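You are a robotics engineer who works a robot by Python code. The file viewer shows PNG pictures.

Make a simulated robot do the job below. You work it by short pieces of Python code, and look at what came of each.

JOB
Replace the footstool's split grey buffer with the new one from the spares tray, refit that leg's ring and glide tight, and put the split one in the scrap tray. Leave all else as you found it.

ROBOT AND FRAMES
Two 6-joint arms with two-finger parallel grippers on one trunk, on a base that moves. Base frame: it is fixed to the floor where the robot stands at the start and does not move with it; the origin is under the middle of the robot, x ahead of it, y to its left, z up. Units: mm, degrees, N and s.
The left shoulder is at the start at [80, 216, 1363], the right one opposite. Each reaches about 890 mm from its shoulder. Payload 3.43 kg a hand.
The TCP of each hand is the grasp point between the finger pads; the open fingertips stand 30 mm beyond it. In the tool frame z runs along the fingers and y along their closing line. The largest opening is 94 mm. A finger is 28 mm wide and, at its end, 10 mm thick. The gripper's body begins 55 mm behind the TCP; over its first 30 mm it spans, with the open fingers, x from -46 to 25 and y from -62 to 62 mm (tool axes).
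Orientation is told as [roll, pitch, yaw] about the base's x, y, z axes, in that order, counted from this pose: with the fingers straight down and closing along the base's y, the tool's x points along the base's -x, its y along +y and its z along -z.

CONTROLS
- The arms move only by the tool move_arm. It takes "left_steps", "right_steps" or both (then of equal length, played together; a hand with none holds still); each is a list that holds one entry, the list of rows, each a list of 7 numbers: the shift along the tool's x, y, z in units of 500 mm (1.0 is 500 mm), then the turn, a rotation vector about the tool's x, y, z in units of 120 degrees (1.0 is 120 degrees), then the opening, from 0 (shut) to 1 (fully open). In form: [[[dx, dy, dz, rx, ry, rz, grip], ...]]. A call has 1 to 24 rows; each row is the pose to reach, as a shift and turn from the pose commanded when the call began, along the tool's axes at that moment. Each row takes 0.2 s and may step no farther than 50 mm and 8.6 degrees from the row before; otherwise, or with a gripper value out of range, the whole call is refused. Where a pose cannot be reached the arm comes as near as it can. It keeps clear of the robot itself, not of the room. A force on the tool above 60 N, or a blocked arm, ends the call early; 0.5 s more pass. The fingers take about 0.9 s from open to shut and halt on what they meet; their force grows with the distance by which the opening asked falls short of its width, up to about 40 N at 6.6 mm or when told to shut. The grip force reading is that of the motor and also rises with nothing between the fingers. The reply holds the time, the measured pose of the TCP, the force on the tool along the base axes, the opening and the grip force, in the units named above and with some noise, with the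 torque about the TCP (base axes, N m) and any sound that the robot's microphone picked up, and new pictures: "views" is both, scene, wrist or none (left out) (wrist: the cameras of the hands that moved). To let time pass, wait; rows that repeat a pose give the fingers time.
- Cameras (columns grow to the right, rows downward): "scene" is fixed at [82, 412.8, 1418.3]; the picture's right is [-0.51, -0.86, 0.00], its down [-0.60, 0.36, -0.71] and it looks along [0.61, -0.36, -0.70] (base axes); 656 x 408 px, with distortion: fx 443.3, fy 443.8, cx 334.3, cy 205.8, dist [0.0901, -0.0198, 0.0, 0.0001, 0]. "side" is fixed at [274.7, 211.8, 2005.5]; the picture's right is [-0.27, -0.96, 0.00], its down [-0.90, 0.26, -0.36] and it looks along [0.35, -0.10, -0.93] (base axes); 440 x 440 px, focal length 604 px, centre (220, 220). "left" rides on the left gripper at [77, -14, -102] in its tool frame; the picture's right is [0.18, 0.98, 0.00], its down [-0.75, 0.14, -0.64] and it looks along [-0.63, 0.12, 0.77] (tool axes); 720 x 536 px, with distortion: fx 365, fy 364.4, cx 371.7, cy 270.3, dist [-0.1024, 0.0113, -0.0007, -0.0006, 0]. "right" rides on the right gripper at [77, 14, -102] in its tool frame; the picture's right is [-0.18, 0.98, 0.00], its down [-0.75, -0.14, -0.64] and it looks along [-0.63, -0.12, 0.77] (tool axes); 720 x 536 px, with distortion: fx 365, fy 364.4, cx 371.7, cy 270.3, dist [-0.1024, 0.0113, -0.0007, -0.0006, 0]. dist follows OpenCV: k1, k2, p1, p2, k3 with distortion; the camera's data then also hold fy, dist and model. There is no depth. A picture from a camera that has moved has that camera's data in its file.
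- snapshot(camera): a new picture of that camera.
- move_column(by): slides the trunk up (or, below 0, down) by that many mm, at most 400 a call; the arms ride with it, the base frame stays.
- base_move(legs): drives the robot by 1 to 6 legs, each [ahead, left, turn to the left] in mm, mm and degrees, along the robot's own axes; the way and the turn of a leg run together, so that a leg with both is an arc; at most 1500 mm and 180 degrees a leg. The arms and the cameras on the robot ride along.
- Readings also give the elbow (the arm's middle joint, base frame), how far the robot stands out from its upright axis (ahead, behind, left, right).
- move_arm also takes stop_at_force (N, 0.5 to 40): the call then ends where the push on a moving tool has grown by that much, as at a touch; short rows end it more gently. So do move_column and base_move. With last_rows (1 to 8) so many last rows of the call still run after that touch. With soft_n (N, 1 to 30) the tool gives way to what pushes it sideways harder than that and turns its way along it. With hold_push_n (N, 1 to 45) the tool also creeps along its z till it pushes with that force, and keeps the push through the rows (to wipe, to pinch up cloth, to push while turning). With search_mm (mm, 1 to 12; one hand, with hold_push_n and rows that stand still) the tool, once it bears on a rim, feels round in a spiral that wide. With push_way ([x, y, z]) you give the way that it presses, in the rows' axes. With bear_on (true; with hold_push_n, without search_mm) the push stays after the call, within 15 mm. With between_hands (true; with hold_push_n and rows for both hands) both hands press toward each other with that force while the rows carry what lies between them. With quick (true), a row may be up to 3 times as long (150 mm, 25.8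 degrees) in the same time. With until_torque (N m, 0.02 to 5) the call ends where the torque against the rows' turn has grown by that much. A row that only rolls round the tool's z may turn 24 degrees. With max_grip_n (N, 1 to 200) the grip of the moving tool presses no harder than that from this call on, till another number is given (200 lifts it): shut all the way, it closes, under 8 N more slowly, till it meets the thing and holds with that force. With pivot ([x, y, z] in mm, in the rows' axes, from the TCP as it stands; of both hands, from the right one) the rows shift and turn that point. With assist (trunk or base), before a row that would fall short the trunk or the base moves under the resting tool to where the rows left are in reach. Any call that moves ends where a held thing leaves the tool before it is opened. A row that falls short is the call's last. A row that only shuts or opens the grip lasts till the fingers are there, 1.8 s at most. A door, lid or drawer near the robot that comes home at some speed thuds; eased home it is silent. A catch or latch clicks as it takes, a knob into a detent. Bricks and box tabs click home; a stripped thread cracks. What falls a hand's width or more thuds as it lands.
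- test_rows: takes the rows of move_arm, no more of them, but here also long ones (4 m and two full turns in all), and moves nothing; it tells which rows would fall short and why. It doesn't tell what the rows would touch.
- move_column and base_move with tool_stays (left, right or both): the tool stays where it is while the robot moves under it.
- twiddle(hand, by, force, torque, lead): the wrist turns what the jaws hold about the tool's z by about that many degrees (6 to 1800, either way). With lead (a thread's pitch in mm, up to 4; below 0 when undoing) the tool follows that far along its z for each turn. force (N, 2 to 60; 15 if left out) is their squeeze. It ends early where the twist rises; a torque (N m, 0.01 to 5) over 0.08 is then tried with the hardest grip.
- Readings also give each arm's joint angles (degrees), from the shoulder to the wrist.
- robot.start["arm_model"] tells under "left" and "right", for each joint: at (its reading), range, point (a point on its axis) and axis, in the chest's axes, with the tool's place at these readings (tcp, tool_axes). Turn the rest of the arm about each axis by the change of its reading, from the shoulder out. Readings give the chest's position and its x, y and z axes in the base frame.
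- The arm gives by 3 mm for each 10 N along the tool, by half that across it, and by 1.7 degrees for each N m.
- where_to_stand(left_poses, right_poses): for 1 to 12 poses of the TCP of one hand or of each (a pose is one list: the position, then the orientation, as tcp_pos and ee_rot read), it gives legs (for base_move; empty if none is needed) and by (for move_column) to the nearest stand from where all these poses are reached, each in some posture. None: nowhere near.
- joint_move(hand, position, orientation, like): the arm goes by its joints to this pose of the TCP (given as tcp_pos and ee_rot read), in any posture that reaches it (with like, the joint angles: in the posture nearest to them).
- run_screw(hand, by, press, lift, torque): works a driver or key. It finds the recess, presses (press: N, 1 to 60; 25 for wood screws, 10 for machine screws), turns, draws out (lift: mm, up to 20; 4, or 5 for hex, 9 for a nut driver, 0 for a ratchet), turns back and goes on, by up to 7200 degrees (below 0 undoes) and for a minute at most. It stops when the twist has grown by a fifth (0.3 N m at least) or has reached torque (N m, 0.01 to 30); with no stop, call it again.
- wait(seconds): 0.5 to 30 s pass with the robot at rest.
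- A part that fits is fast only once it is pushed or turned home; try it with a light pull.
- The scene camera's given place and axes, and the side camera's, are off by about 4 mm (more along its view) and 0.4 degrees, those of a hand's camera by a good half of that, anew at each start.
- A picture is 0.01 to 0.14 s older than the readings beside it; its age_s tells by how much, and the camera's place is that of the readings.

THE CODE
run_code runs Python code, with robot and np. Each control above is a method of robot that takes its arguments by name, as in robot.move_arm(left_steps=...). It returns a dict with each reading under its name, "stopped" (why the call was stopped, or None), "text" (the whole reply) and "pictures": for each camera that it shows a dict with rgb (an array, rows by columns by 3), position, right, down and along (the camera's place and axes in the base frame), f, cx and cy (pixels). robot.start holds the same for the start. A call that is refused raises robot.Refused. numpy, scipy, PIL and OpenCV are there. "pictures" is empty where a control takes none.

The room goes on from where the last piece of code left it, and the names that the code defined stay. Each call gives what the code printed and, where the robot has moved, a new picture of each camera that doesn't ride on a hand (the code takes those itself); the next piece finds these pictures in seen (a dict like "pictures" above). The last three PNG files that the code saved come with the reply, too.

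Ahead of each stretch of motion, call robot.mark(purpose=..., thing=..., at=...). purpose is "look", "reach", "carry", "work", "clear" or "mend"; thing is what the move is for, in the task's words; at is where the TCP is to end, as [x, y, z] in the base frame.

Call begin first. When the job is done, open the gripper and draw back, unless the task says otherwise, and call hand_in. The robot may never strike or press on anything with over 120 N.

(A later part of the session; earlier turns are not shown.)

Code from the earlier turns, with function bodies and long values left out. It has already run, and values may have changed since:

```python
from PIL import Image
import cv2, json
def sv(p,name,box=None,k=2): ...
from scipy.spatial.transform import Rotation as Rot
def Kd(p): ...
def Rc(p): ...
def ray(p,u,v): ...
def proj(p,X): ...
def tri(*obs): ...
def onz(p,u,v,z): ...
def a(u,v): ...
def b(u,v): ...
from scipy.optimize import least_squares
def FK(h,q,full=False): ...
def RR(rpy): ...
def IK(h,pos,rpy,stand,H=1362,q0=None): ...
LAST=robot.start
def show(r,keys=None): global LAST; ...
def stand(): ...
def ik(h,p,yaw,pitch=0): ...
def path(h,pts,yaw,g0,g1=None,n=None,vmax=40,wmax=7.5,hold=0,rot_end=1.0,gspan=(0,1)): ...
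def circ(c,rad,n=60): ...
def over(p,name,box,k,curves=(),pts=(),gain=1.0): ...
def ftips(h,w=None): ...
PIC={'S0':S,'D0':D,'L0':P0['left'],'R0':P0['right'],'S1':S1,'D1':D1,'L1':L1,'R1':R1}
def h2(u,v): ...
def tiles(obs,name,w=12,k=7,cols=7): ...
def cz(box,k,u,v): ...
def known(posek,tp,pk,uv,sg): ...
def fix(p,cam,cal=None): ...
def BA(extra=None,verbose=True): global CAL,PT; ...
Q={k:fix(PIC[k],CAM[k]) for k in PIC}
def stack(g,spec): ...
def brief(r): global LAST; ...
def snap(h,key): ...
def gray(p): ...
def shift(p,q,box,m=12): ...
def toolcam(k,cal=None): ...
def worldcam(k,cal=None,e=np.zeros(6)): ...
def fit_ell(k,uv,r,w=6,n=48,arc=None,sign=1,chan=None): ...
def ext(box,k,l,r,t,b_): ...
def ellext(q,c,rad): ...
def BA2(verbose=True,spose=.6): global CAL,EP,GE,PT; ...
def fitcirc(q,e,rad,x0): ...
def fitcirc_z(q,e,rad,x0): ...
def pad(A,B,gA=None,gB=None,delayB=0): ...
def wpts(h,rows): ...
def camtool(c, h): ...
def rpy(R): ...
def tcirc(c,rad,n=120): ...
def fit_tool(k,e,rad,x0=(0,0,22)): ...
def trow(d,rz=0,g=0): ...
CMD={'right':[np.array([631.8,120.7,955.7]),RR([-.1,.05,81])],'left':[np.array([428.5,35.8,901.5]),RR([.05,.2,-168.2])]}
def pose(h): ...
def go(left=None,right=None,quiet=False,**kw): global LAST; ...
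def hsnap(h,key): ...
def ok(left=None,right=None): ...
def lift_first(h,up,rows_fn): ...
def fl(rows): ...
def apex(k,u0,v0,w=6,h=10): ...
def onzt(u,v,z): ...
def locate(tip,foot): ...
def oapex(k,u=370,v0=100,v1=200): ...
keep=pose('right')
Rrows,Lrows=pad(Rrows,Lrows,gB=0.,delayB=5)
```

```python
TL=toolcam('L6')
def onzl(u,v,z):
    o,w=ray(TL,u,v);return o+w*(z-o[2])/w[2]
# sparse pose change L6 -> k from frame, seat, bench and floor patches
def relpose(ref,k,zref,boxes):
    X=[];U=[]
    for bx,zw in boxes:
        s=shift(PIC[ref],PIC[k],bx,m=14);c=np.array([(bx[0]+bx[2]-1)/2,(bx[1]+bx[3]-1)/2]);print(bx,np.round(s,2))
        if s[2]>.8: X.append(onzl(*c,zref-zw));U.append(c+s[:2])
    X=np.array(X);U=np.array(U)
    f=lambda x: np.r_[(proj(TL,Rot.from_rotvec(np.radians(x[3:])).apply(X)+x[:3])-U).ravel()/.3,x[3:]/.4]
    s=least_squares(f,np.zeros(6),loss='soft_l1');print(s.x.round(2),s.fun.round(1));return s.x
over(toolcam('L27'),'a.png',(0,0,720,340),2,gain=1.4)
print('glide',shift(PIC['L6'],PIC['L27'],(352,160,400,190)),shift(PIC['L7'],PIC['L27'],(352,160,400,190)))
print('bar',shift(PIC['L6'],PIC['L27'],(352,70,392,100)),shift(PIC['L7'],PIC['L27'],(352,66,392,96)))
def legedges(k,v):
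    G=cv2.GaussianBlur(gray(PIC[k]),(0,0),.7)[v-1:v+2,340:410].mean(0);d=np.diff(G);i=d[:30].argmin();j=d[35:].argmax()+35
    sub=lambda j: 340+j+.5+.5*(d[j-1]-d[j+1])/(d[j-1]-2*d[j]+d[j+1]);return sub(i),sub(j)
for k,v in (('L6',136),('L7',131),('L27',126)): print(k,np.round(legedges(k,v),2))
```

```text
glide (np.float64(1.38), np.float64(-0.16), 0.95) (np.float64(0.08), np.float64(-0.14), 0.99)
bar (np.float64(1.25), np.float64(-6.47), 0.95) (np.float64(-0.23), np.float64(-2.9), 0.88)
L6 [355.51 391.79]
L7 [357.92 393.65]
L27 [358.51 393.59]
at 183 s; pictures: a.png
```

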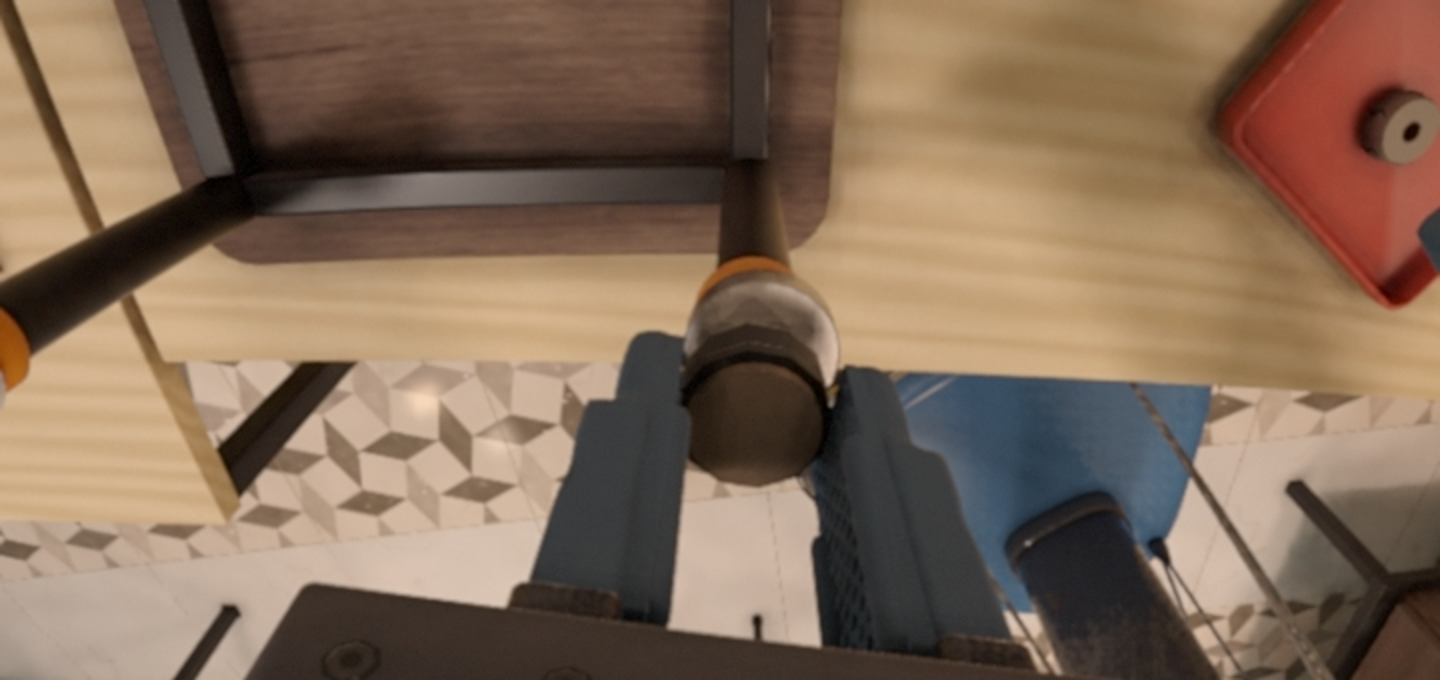

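```python
boxes=[((352,70,392,100),776),((392,100,425,135),757),((100,78,140,112),776),((105,115,140,140),757),((70,165,105,195),738),((160,190,230,250),0),((240,200,280,255),0),((600,45,650,90),750),((630,232,680,270),0)]
x=relpose('L6','L27',974.3,boxes)
Rr_=Rot.from_rotvec(np.radians(x[3:]));gl6=onzl(*cz((270,110),5,528,506),20.5);gl27=onzl(cz((270,110),5,528,506)[0]+1.38,cz((270,110),5,528,506)[1]-.16,20.5)
studtip=gl6+[0,0,14];print(gl6,gl27,'stud now',Rr_.apply(studtip)+x[:3])
for uv in [(1295,487),(1160,545),(1205,470),(230,612),(757,622)]: print(uv,onz(Q['L27'],*h2(*uv),0),onz(Q['L27'],*h2(*uv),250))
over(Q['L27'],'a.png',(450,170,720,440),4,gain=1.6)
```

```text
(352, 70, 392, 100) [ 1.25 -6.47  0.95]
(392, 100, 425, 135) [ 0.42 -6.87  1.  ]
(100, 78, 140, 112) [ 6.82 -5.24  0.99]
(105, 115, 140, 140) [ 5.8  -5.53  0.99]
(70, 165, 105, 195) [ 5.04 -6.05  0.87]
(160, 190, 230, 250) [ 0.92 -3.38  0.99]
(240, 200, 280, 255) [14.   14.    0.41]
(600, 45, 650, 90) [-4.92 -7.4   0.99]
(630, 232, 680, 270) [-1.31 -6.02  1.  ]
[ 1.4   1.7  10.66  0.34  0.4  -0.25] [-0.2 -0.1 -0.4 -0.7 -0.8 -0.4  0.3 -0.2  2.1  1.5 -0.4  0.   0.3  0.7
 -0.1  0.1  0.8  1.  -0.6]
[ 2.65563458 -0.98283005 20.5       ] [ 2.82118073 -0.47283818 20.5       ] stud now [ 4.28936481  0.50295897 45.13549197]
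(1295, 487) [  398.3 -1140.      0. ] [ 467.5 -843.5  250. ]
(1160, 545) [ 174.3 -981.6    0. ] [ 294.9 -721.4  250. ]
(1205, 470) [ 352.7 -932.1    0. ] [ 432.3 -683.3  250. ]
(230, 612) [-760.4  783.5    0. ] [-425.1  638.2  250. ]
(757, 622) [-332.8 -309.7    0. ] [ -95.7 -203.9  250. ]
at 183 s; pictures: a.png
```

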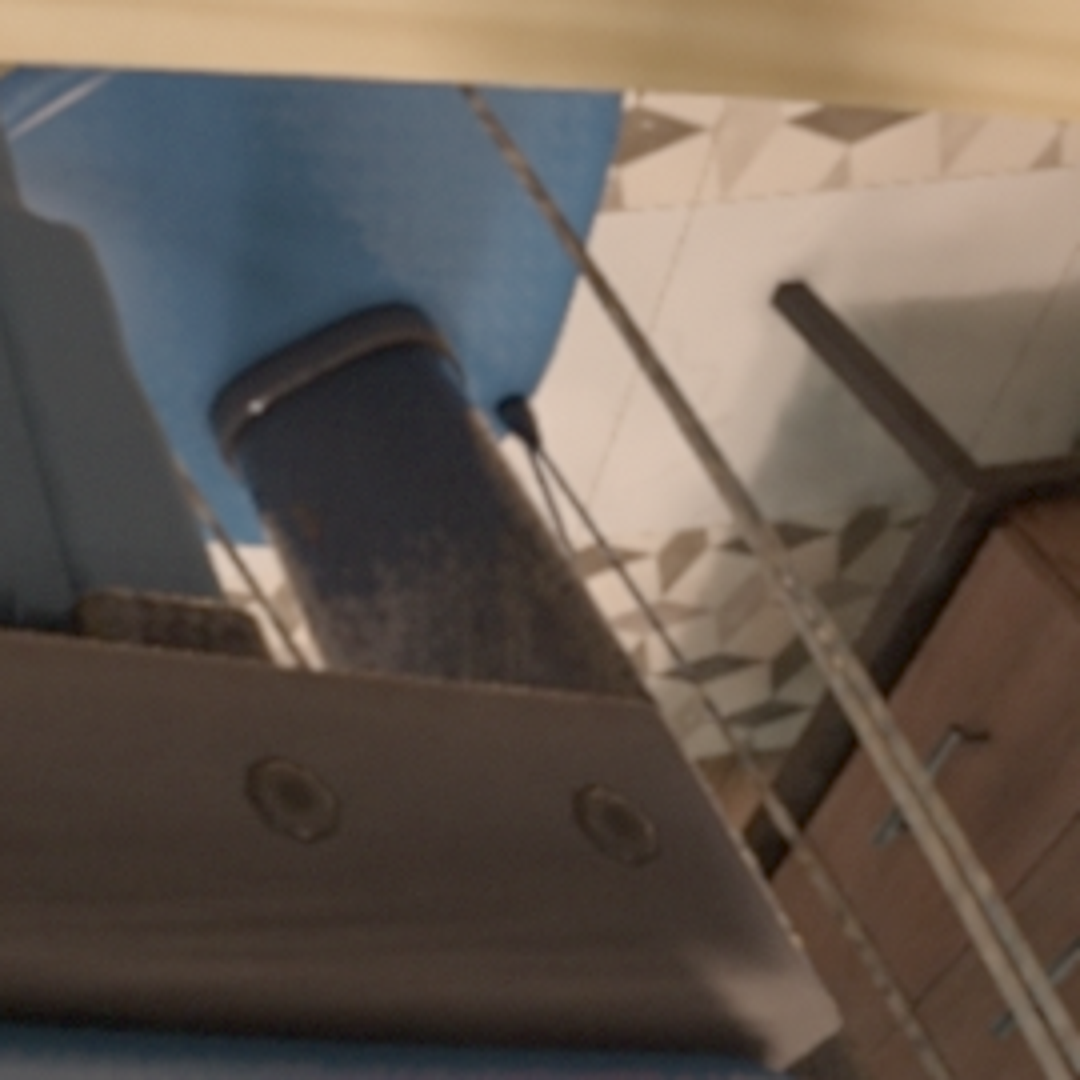

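```python
keep=pose('left')
r=go(left=[trow([1.3,1.0,z],0,0) for z in (3,5,7,9,10.5,12,13.5,15,16.5)],stop_at_force=4)
hsnap('left','L28');print(camtool(PIC['L28'],'left')[0].round(1))
x=relpose('L6','L28',974.3,boxes[:6]+boxes[7:])
print('glide',shift(PIC['L7'],PIC['L28'],(352,160,400,190)))
Image.fromarray(np.hstack([over(toolcam(k),None,(310,40,440,270),3.6,gain=1.7) for k in ('L6','L28')])).save('a.png')
q=snap('scene','S28');Image.fromarray(np.hstack([over(Q[k],None,(295,120,345,175),12,gain=1.6) for k in('S6','S28')])).save('b.png')
```

```text
left cmd [631.4 119.  974.5] [ 1.000e-01  1.000e-01 -1.682e+02]
clock: 184.9
left_tcp_pos: [631.4, 119.0, 974.5]
left_ee_rot: [0.1, 0.1, -168.2]
left_ft_force: [0.3, 0.2, 1.1]
left_torque: [-0.02, 0.1, 0.01]
left_width: 30.2
left_gripper_force: 39.3
left_joint angles: [-20.1, 46.5, 0.0, 57.4, 0.2, -103.8, 151.9]
stopped in row 6 (left hand): the force on the tool changed by as much as was asked; the commanded pose now lies on the row's line, as far along as the tool got
[631.5 117.8 974.9]
(352, 70, 392, 100) [ 0.28 -2.9   0.94]
(392, 100, 425, 135) [-0.13 -2.99  1.  ]
(100, 78, 140, 112) [-1.05 -0.21  0.99]
(105, 115, 140, 140) [-0.35 -0.43  0.99]
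(70, 165, 105, 195) [-0.99 -0.78  1.  ]
(160, 190, 230, 250) [-0.54 -2.44  0.98]
(600, 45, 650, 90) [-0.82 -4.43  0.99]
(630, 232, 680, 270) [-0.24 -5.06  1.  ]
[-0.05  0.86  0.83  0.41  0.51 -0.29] [-2.1  0.8 -0.4  0.2  0.6 -2.  -0.9 -1.3  2.5  0.8 -0.   1.2  1.6  0.2
 -0.5 -0.7  1.   1.3 -0.7]
glide (np.float64(0.37), np.float64(-0.31), 0.96)
at 185 s; pictures: scene, side, a.png, b.png
```

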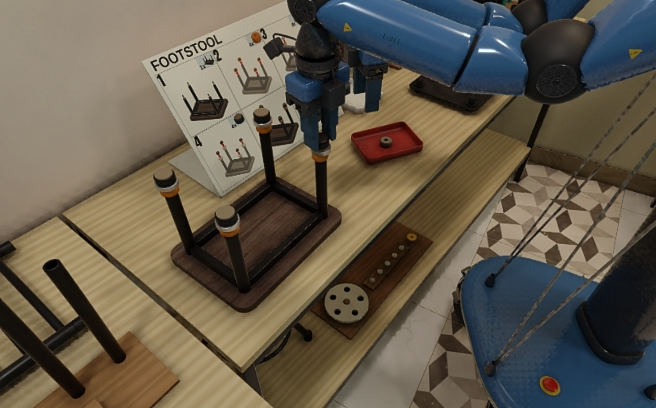

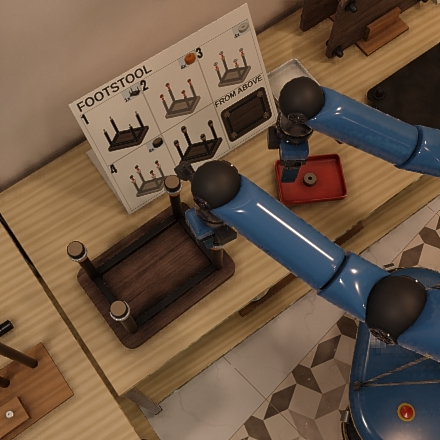

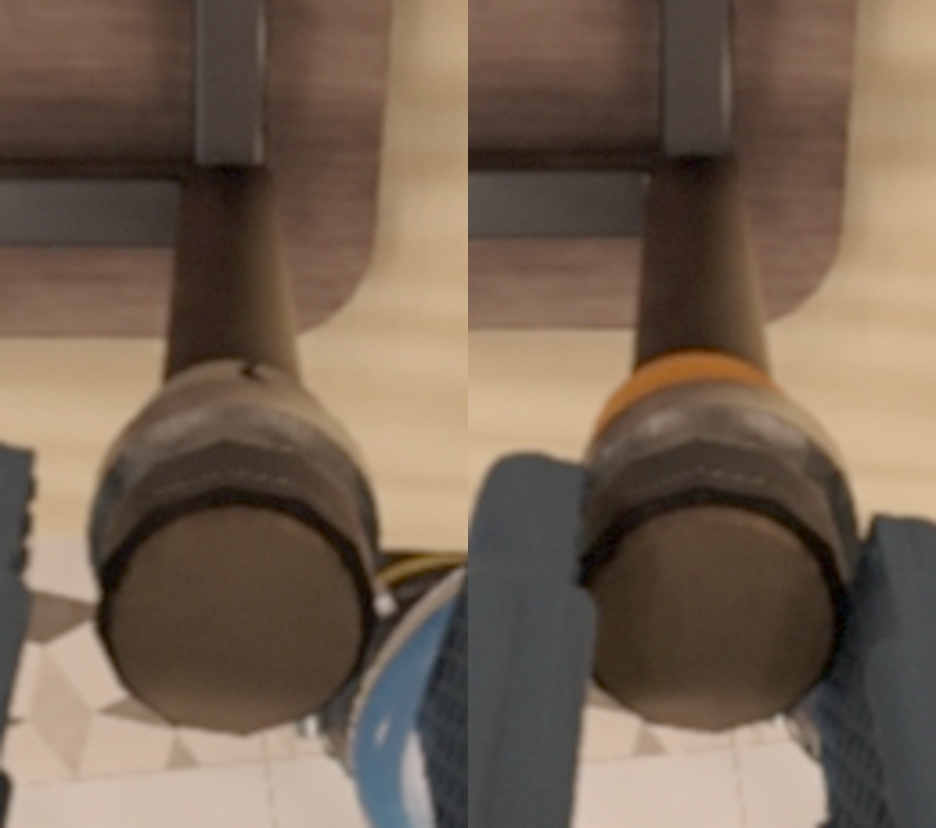

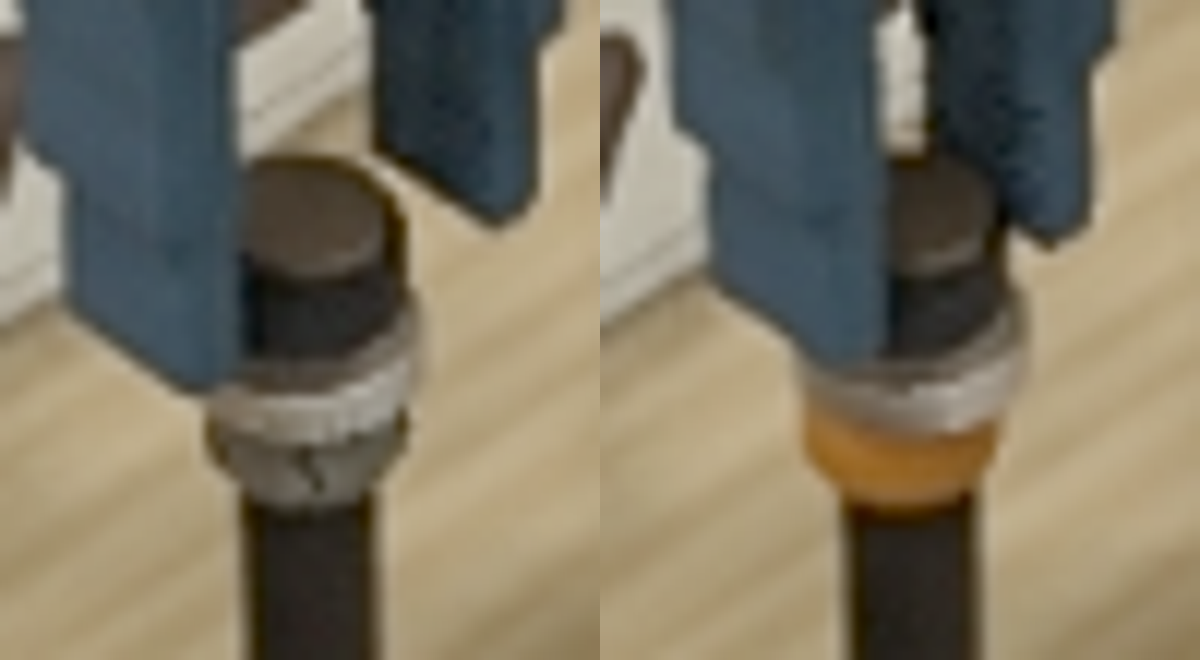

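```python
robot.mark(purpose='work',thing='glide (screw on)',at=[631.3,119.3,973.5])
angs=[6,18]+list(range(36,289,18))+[298]
rows=[[0,0,0,0,0,a_/120,0] for a_ in angs]
r=go(left=rows,hold_push_n=5,until_torque=0.25)
hsnap('left','L29');print(camtool(PIC['L29'],'left')[0].round(1))
q=snap('side','D29')
for bx in [(65,238,90,265),(106,298,132,325)]: print(shift(PIC['D1'],PIC['D29'],bx))
over(toolcam('L29'),'a.png',(300,100,450,270),5,gain=1.7)
q=snap('scene','S29');Image.fromarray(np.hstack([over(Q[k],None,(295,120,345,175),12,gain=1.6) for k in('S28','S29')])).save('b.png')
```

```text
left cmd [633.  118.7 973.7] [ 3.00e-01 -1.00e-01 -1.06e+02]
clock: 188.9
left_tcp_pos: [633.0, 118.7, 973.7]
left_ee_rot: [0.3, -0.1, -106.0]
left_ft_force: [-1.2, -1.2, 3.8]
left_torque: [-0.04, 0.01, 0.04]
left_width: 30.2
left_gripper_force: 39.3
left_joint angles: [-20.1, 46.5, 0.0, 57.1, 0.2, -103.5, -145.9]
[632.5 117.6 973.8]
(np.float64(0.25), np.float64(0.14), 0.95)
(np.float64(0.59), np.float64(0.02), 0.91)
at 189 s; pictures: scene, side, a.png, b.png
```

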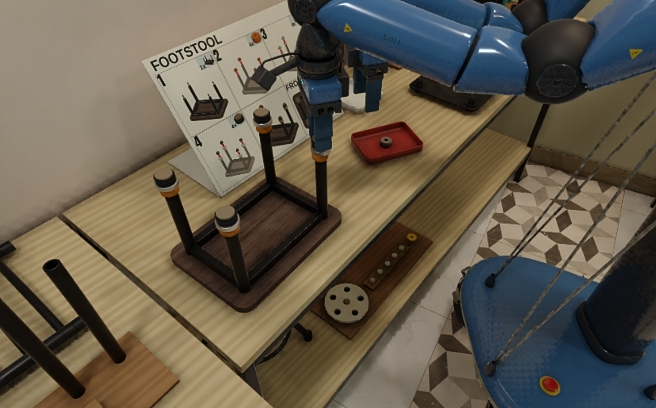

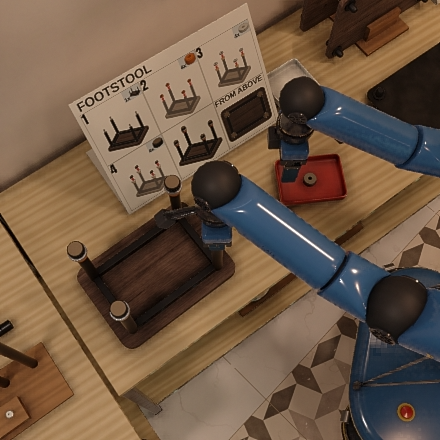

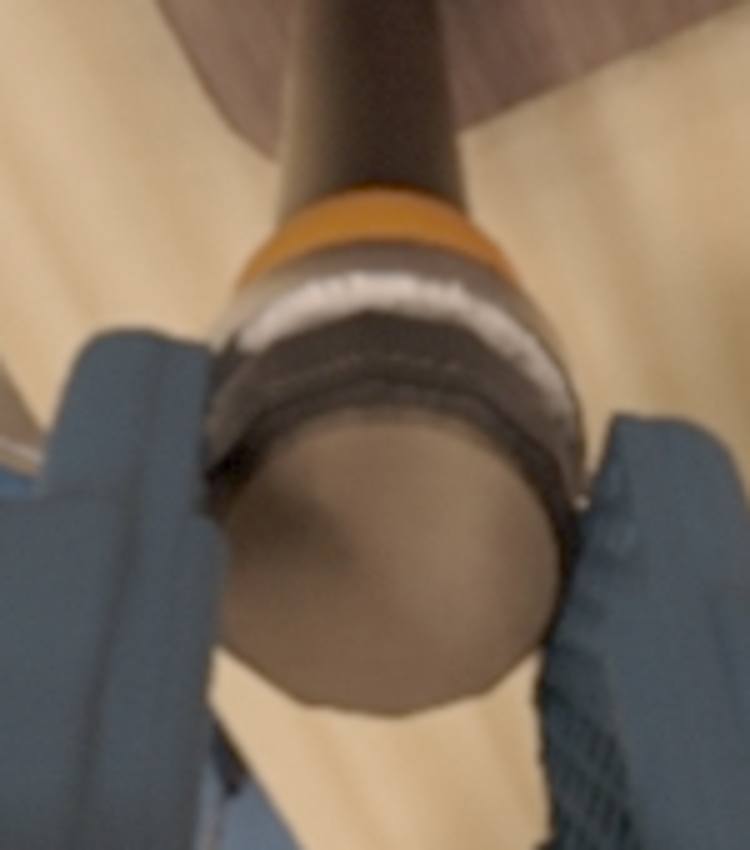

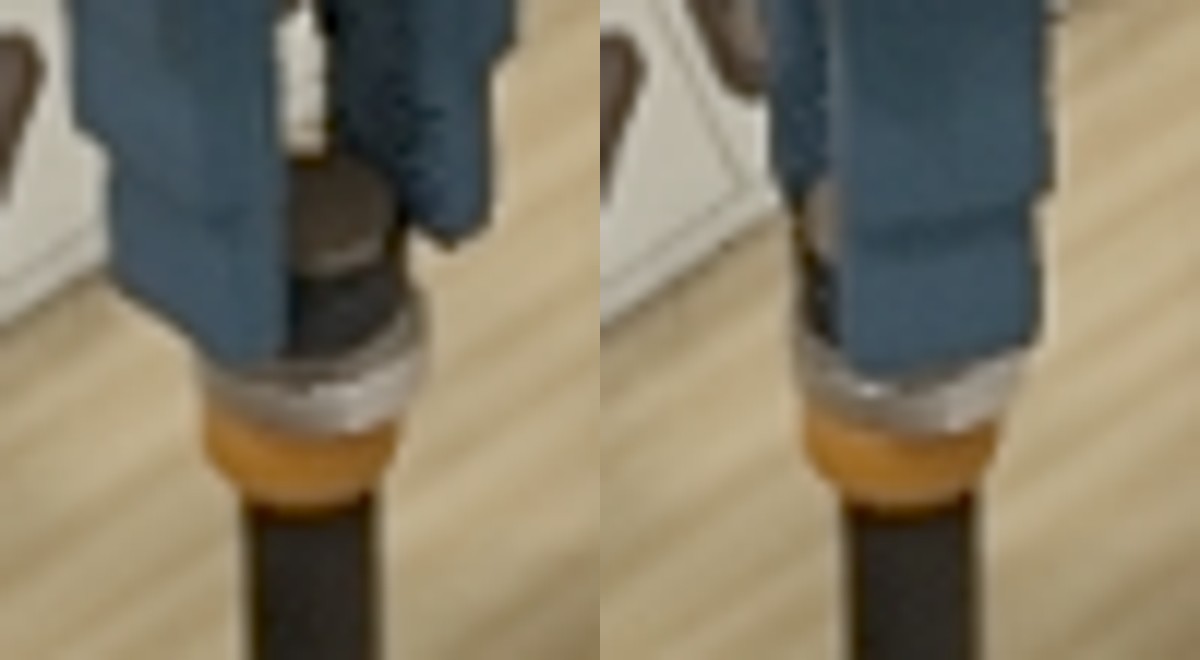

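```python
def tw(**kw):
    r=robot.twiddle(hand='left',**kw);global LAST;LAST={**LAST,**{k:v for k,v in r.items() if k!='pictures'}}
    CMD['left']=[np.array(r['left_tcp_pos']),RR(r['left_ee_rot'])]
    print('\n'.join(l for l in r['text'].split('\n') if not any(s in l for s in ['elbow','stands out','chest','trunk travel','robot x','right_'])));return r
def check(n):
    hsnap('left','L%d'%n);print(camtool(PIC['L%d'%n],'left')[0].round(1))
    snap('side','D%d'%n)
    for bx in [(65,238,90,265),(106,298,132,325)]: print(np.round(shift(PIC['D1'],PIC['D%d'%n],bx),2))
    over(toolcam('L%d'%n),'a.png',(300,100,450,270),5,gain=1.7)
    snap('scene','S%d'%n);Image.fromarray(np.hstack([over(Q[k],None,(295,120,345,175),12,gain=1.6) for k in('S0','S%d'%n)])).save('b.png')
r=tw(by=1500,force=25,torque=0.3,lead=1.25)
check(30)
```

```text
clock: 247.7
left_tcp_pos: [632.8, 120.1, 970.3]
left_ee_rot: [-0.2, -0.1, -106.6]
left_ft_force: [0.3, 0.2, 0.7]
left_mean force: [-0.15, -0.12, 0.48]
left_torque: [0.02, 0.05, 0.01]
left_width: 47.3
left_gripper_force: 0.1
left_joint angles: [-20.2, 46.6, 0.0, 56.2, -0.1, -103.0, -146.7]
fingers rolled: 900.0
strokes: 6
[632.1 118.  969.1]
[0.26 0.14 0.95]
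[0.53 0.02 0.9 ]
at 248 s; pictures: scene, side, a.png, b.png
```

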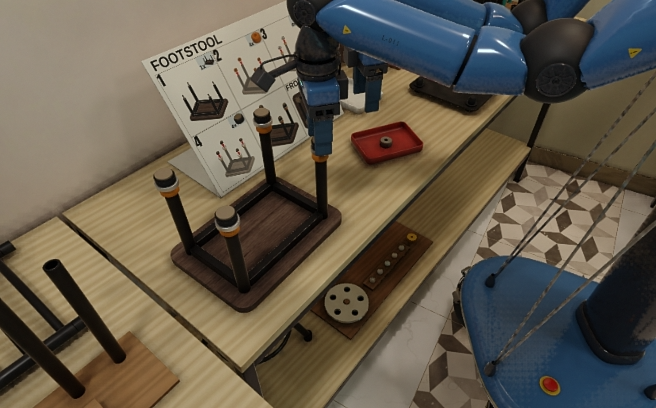

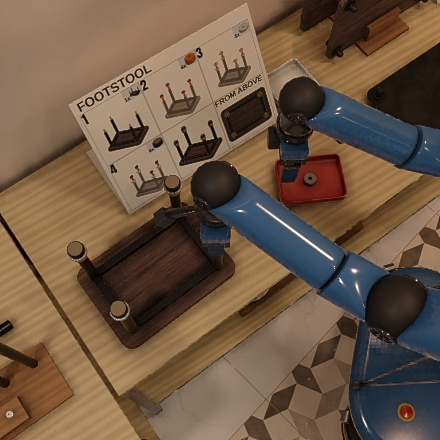

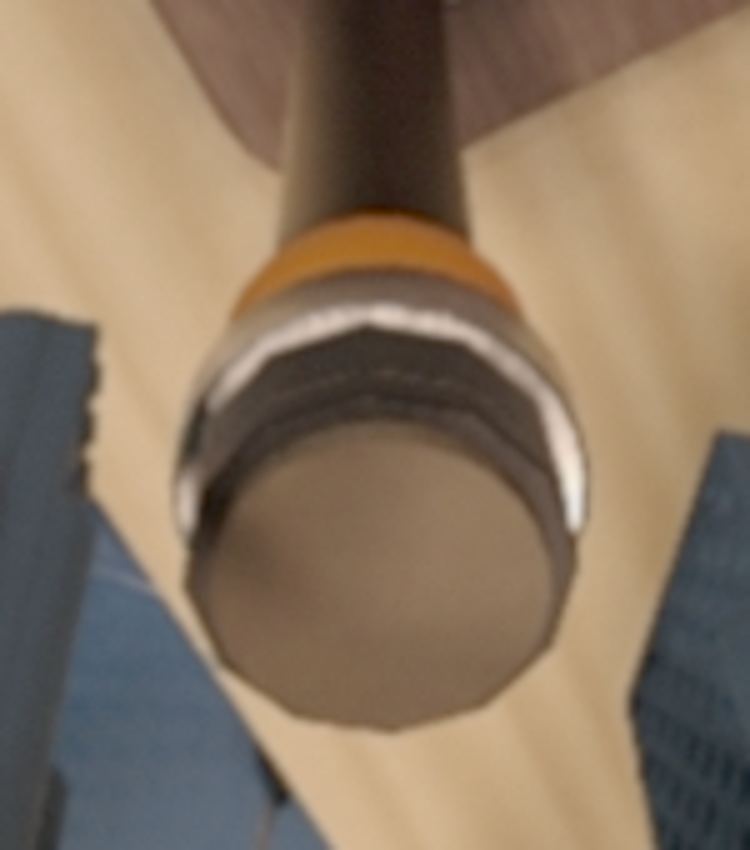

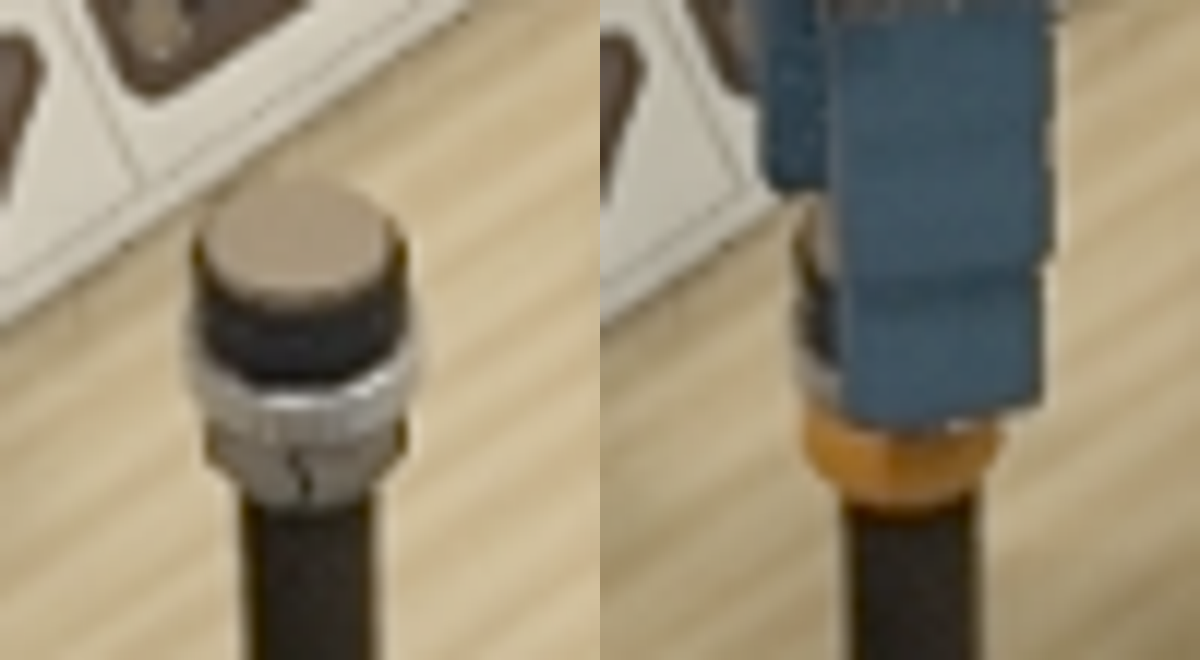

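```python
r=tw(by=720,force=25,torque=0.4,lead=1.25)
check(31)
```

```text
clock: 283.1
left_tcp_pos: [634.0, 119.8, 969.1]
left_ee_rot: [0.4, 0.8, 34.3]
left_ft_force: [0.5, -0.4, 0.3]
left_mean force: [-0.08, 0.12, 0.44]
left_torque: [0.03, -0.02, -0.01]
left_width: 47.3
left_gripper_force: 0.2
left_joint angles: [-20.3, 47.0, 0.0, 55.3, -0.4, -103.0, -5.5]
fingers rolled: 275.0
strokes: 4
stopped: the twist at the wrist rose to the torque asked for
[633.5 119.5 969.5]
[0.34 0.14 0.94]
[0.65 0.04 0.92]
at 283 s; pictures: scene, side, a.png, b.png
```

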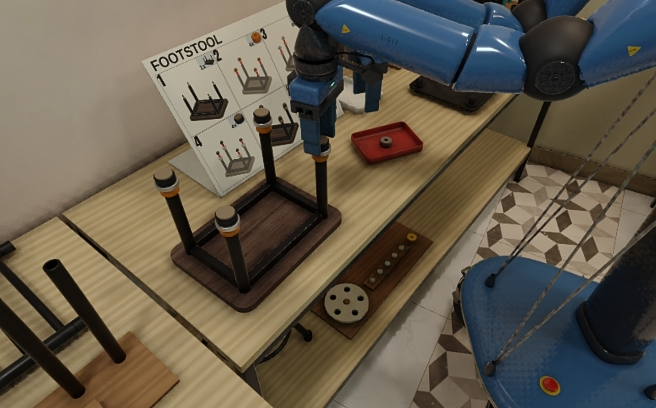

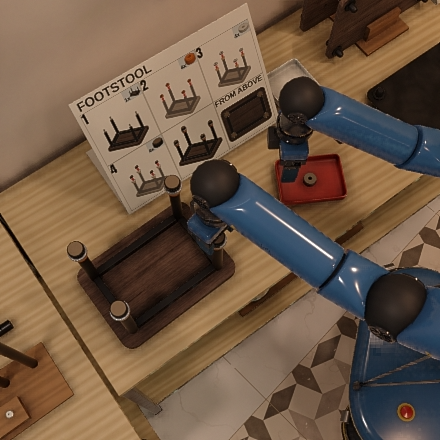

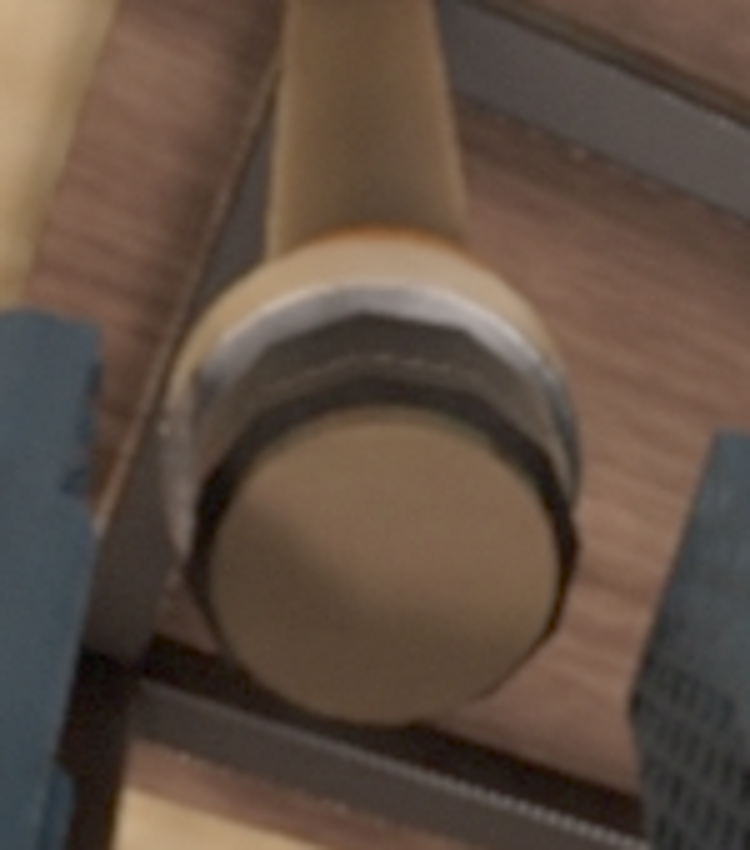

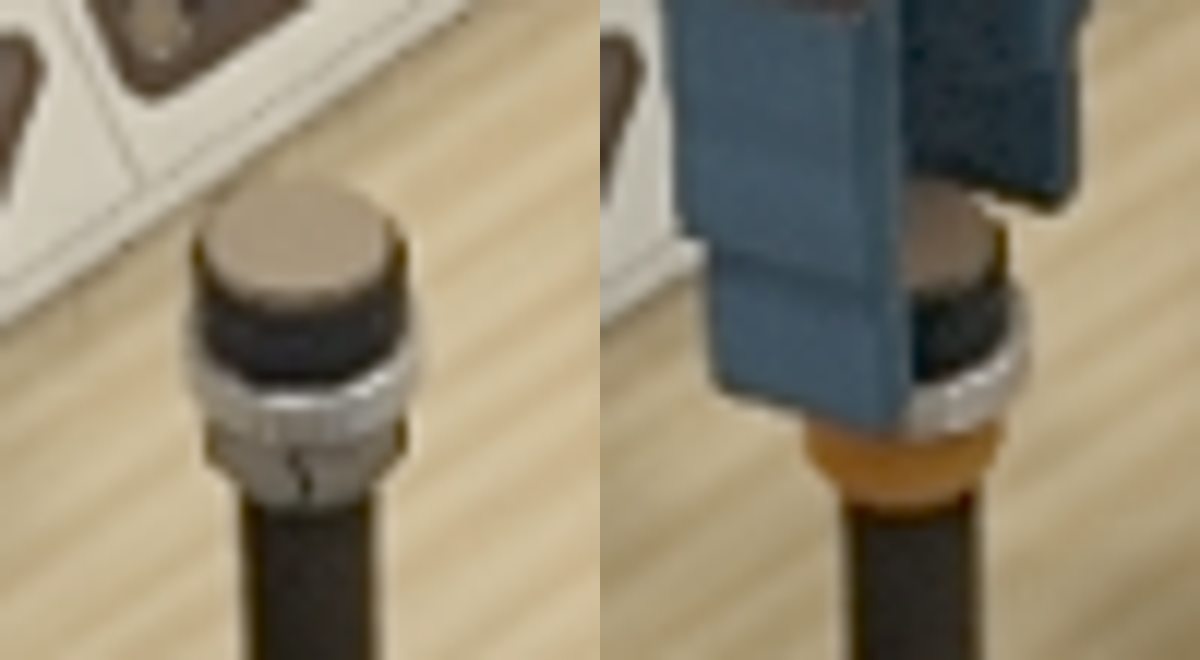

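```python
robot.mark(purpose='work',thing='glide (final tightening)',at=[633.5,119.6,968])
go(left=[trow([0,0,1.2],0,.42),trow([0,0,1.2],0,0)],max_grip_n=200)
hsnap('left','L32')
r=go(left=[trow([0,0,0],a_,0) for a_ in (1,2,3,4,5,6,7,8,9,10,11,12)],until_torque=0.55)
check(33)
Image.fromarray(np.hstack([over(toolcam(k),None,(300,100,450,270),4.5,gain=1.7) for k in('L32','L33')])).save('a.png')
```

```text
left cmd [634.  119.8 967.9] [ 0.4  0.8 34.3]
clock: 284.1
left_tcp_pos: [633.0, 118.2, 969.5]
left_ee_rot: [0.4, 0.8, 34.3]
left_ft_force: [-0.8, -0.1, 0.3]
left_torque: [0.01, 0.04, 0.04]
left_width: 30.1
left_gripper_force: 39.9
left_joint angles: [-20.3, 47.0, 0.0, 55.3, -0.5, -103.0, -5.5]
left cmd [634.  119.8 967.9] [ 0.22  0.87 22.3 ]
clock: 288.6
left_tcp_pos: [633.0, 118.2, 969.5]
left_ee_rot: [0.5, 0.8, 23.1]
left_ft_force: [-1.2, 0.1, 0.5]
left_torque: [-0.03, -0.01, 0.33]
left_width: 30.1
left_gripper_force: 39.9
left_joint angles: [-20.4, 46.9, 0.0, 55.5, -0.6, -103.0, -16.7]
[632.4 119.  968. ]
[0.35 0.13 0.94]
[0.69 0.01 0.93]
at 289 s; pictures: scene, side, b.png, a.png
```

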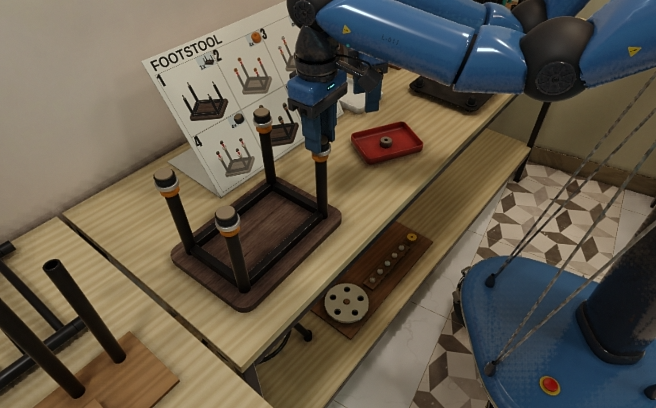

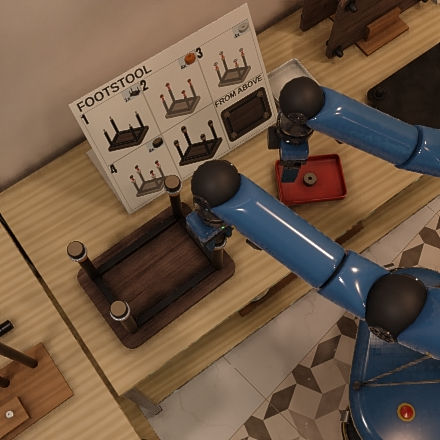

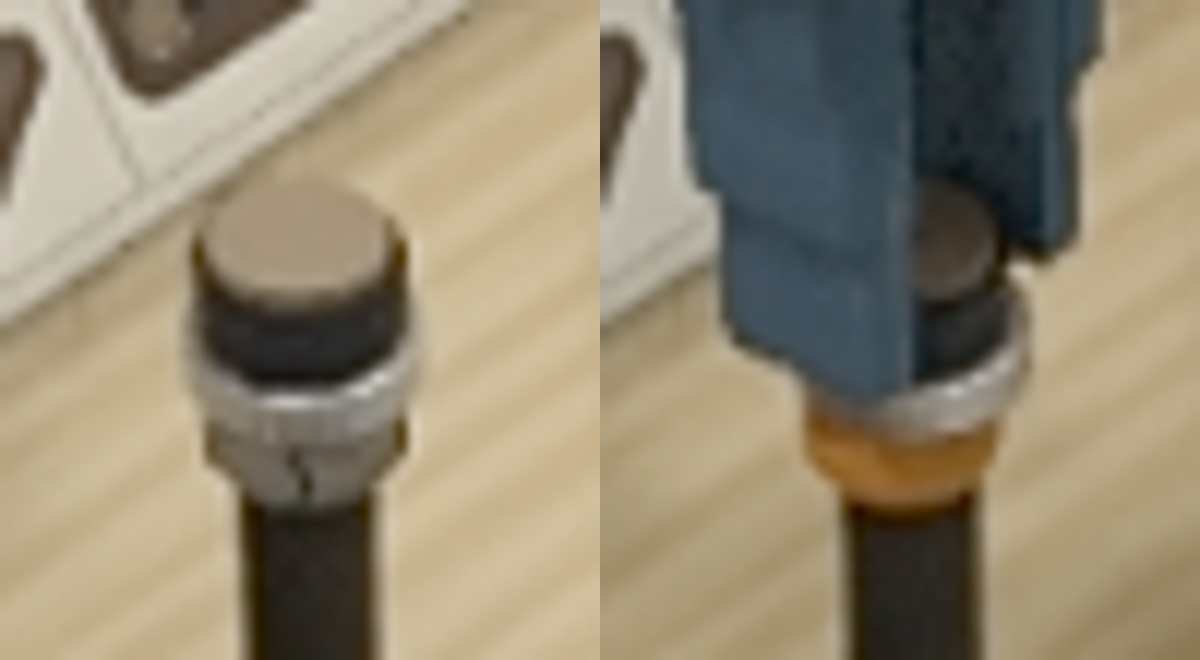

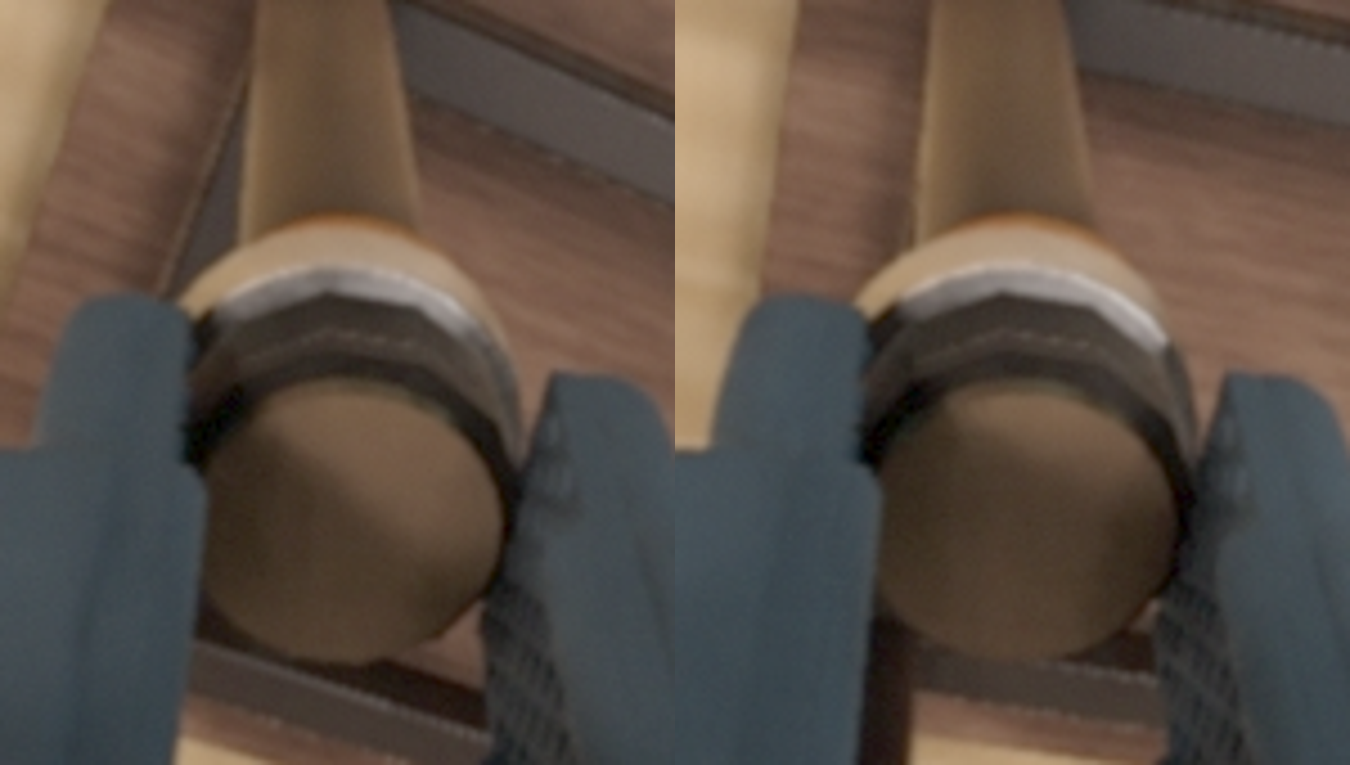

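```python
r=go(left=[trow([0,0,0],a_,0) for a_ in (1.5,3,4.5,6,7.5,9,10.5,12,13.5,15)],until_torque=0.3)
check(34)
Image.fromarray(np.hstack([over(toolcam(k),None,(300,100,450,270),4.5,gain=1.7) for k in('L33','L34')])).save('a.png')
```

```text
left cmd [634.  119.8 967.9] [-0.01  0.89  7.3 ]
clock: 292.4
left_tcp_pos: [633.1, 118.3, 969.4]
left_ee_rot: [0.3, 0.7, 7.9]
left_ft_force: [-0.4, -1.1, -0.2]
left_torque: [-0.01, 0.0, 0.18]
left_width: 30.1
left_gripper_force: 40.1
left_joint angles: [-20.4, 46.8, 0.0, 55.6, -0.7, -103.0, -32.0]
[633.3 118.3 968.5]
[0.34 0.13 0.94]
[0.68 0.02 0.93]
at 292 s; pictures: scene, side, b.png, a.png
```

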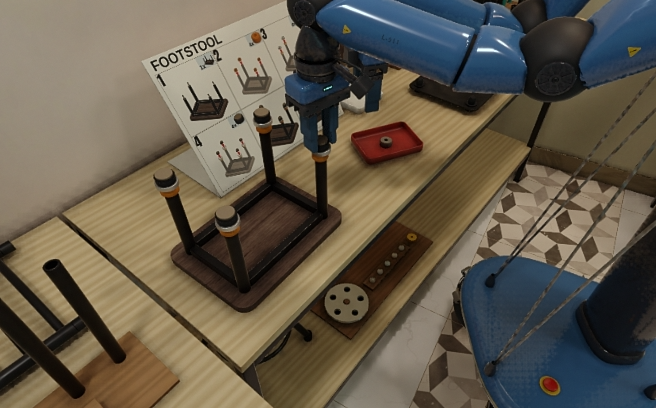

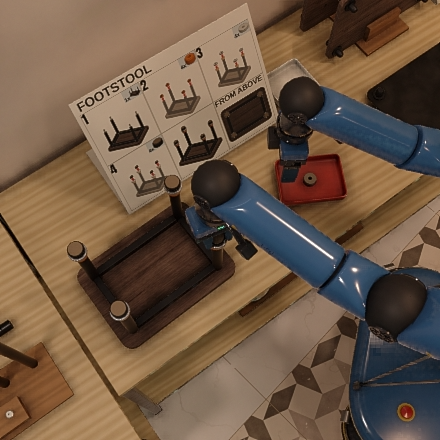

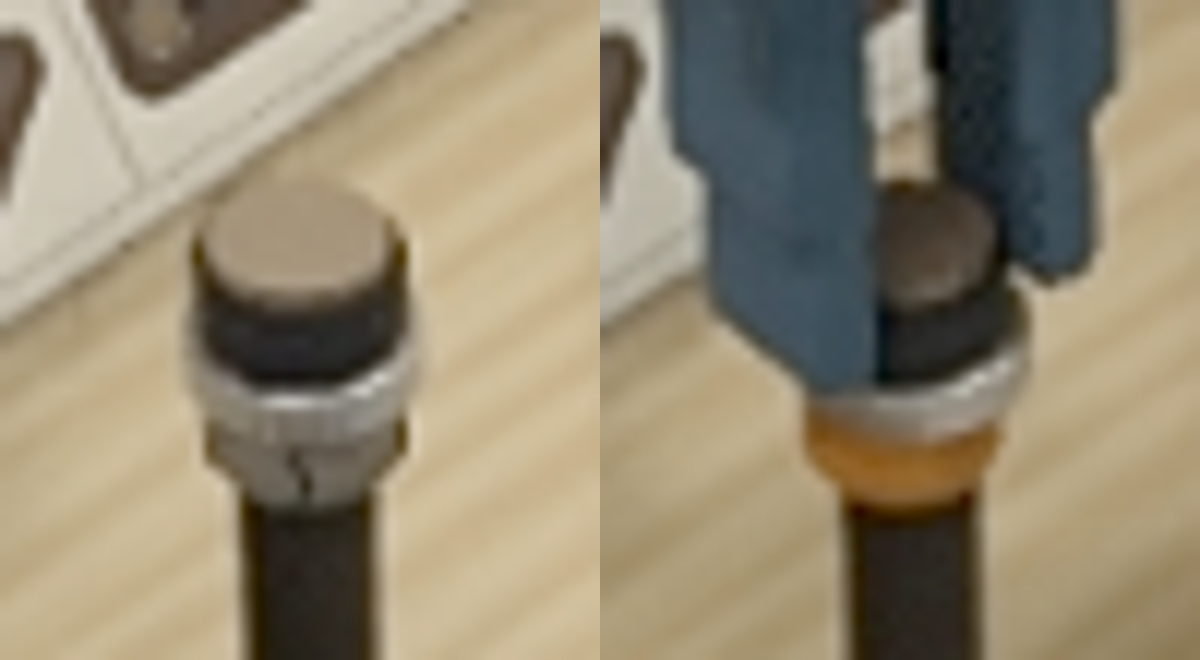

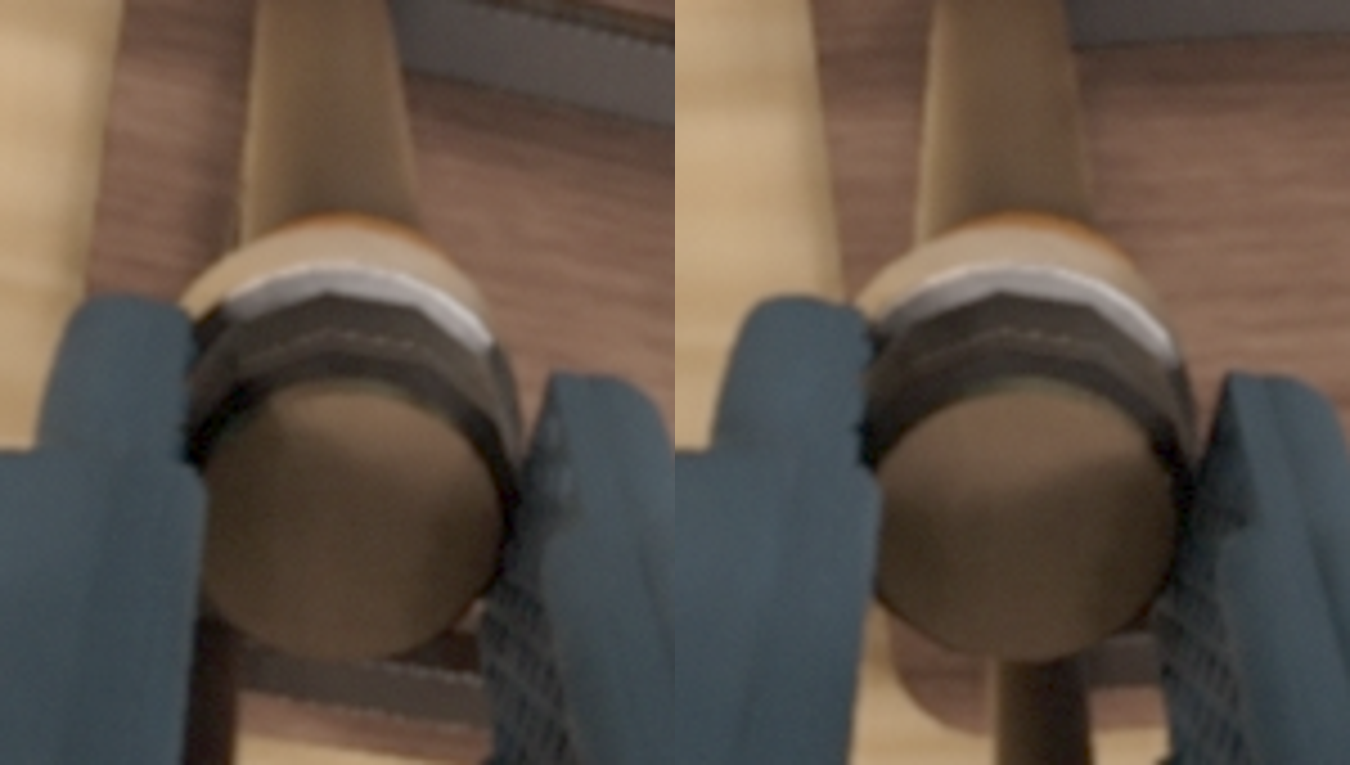

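```python
print(r['text'])
for i in range(4):
    w=robot.wait(seconds=0.5);print(w['clock'],w['left_torque'],w['left_ee_rot'],w['left_joint angles'][-1],w.get('left_mean force'))
print([k for k in w.keys()])
```

```text
clock: 292.4
left_tcp_pos: [633.1, 118.3, 969.4]
left_ee_rot: [0.3, 0.7, 7.9]
left_ft_force: [-0.4, -1.1, -0.2]
left_torque: [-0.01, 0.0, 0.18]
left_width: 30.1
left_gripper_force: 40.1
left_joint angles: [-20.4, 46.8, 0.0, 55.6, -0.7, -103.0, -32.0]
left_elbow: [391.0, -85.3, 1140.5]
right_tcp_pos: [763.5, -63.1, 924.5]
right_ee_rot: [0.3, 0.0, 76.1]
right_ft_force: [-0.1, -0.2, 0.0]
right_torque: [0.02, -0.06, 0.03]
right_width: 65.7
right_gripper_force: 0.1
right_joint angles: [-2.0, 21.7, 0.0, 91.4, 0.4, -113.0, -13.8]
right_elbow: [621.0, -335.7, 1036.7]
left joints allow a turn about the tool's z of: [140.0, -200.0]
trunk travel left (down, up): [-694.0, 146.0]
robot x, y, heading: [312.3, -449.2, 60.1]
stands out: [703.0, 350.0, 327.0, 374.0]
chest position: [315.1, -446.1, 1362.8]
chest axes: [[0.4983, 0.867, -0.0003], [-0.867, 0.4983, 0.0], [0.0001, 0.0002, 1.0]]
292.9 [0.03, -0.02, 0.08] [0.3, 0.8, 7.7] -32.2 [-1.13, -0.65, 0.0]
293.4 [0.02, -0.02, 0.12] [0.3, 0.8, 7.7] -32.2 [-0.52, -1.24, -0.13]
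293.9 [0.0, 0.02, 0.1] [0.3, 0.8, 7.7] -32.2 [-1.03, -1.4, 0.06]
294.4 [0.0, 0.04, 0.09] [0.3, 0.8, 7.7] -32.2 [-0.72, -1.39, -0.35]
['stopped', 'text', 'clock', 'left_tcp_pos', 'left_ee_rot', 'left_ft_force', 'left_mean force', 'left_torque', 'left_width', 'left_gripper_force', 'left_joint angles', 'left_elbow', 'right_tcp_pos', 'right_ee_rot', 'right_ft_force', 'right_mean force', 'right_torque', 'right_width', 'right_gripper_force', 'right_joint angles', 'right_elbow', 'trunk travel left (down, up)', 'robot x, y, heading', 'stands out', 'chest position', 'chest axes', 'pictures']
at 294 s; pictures: scene, side
```

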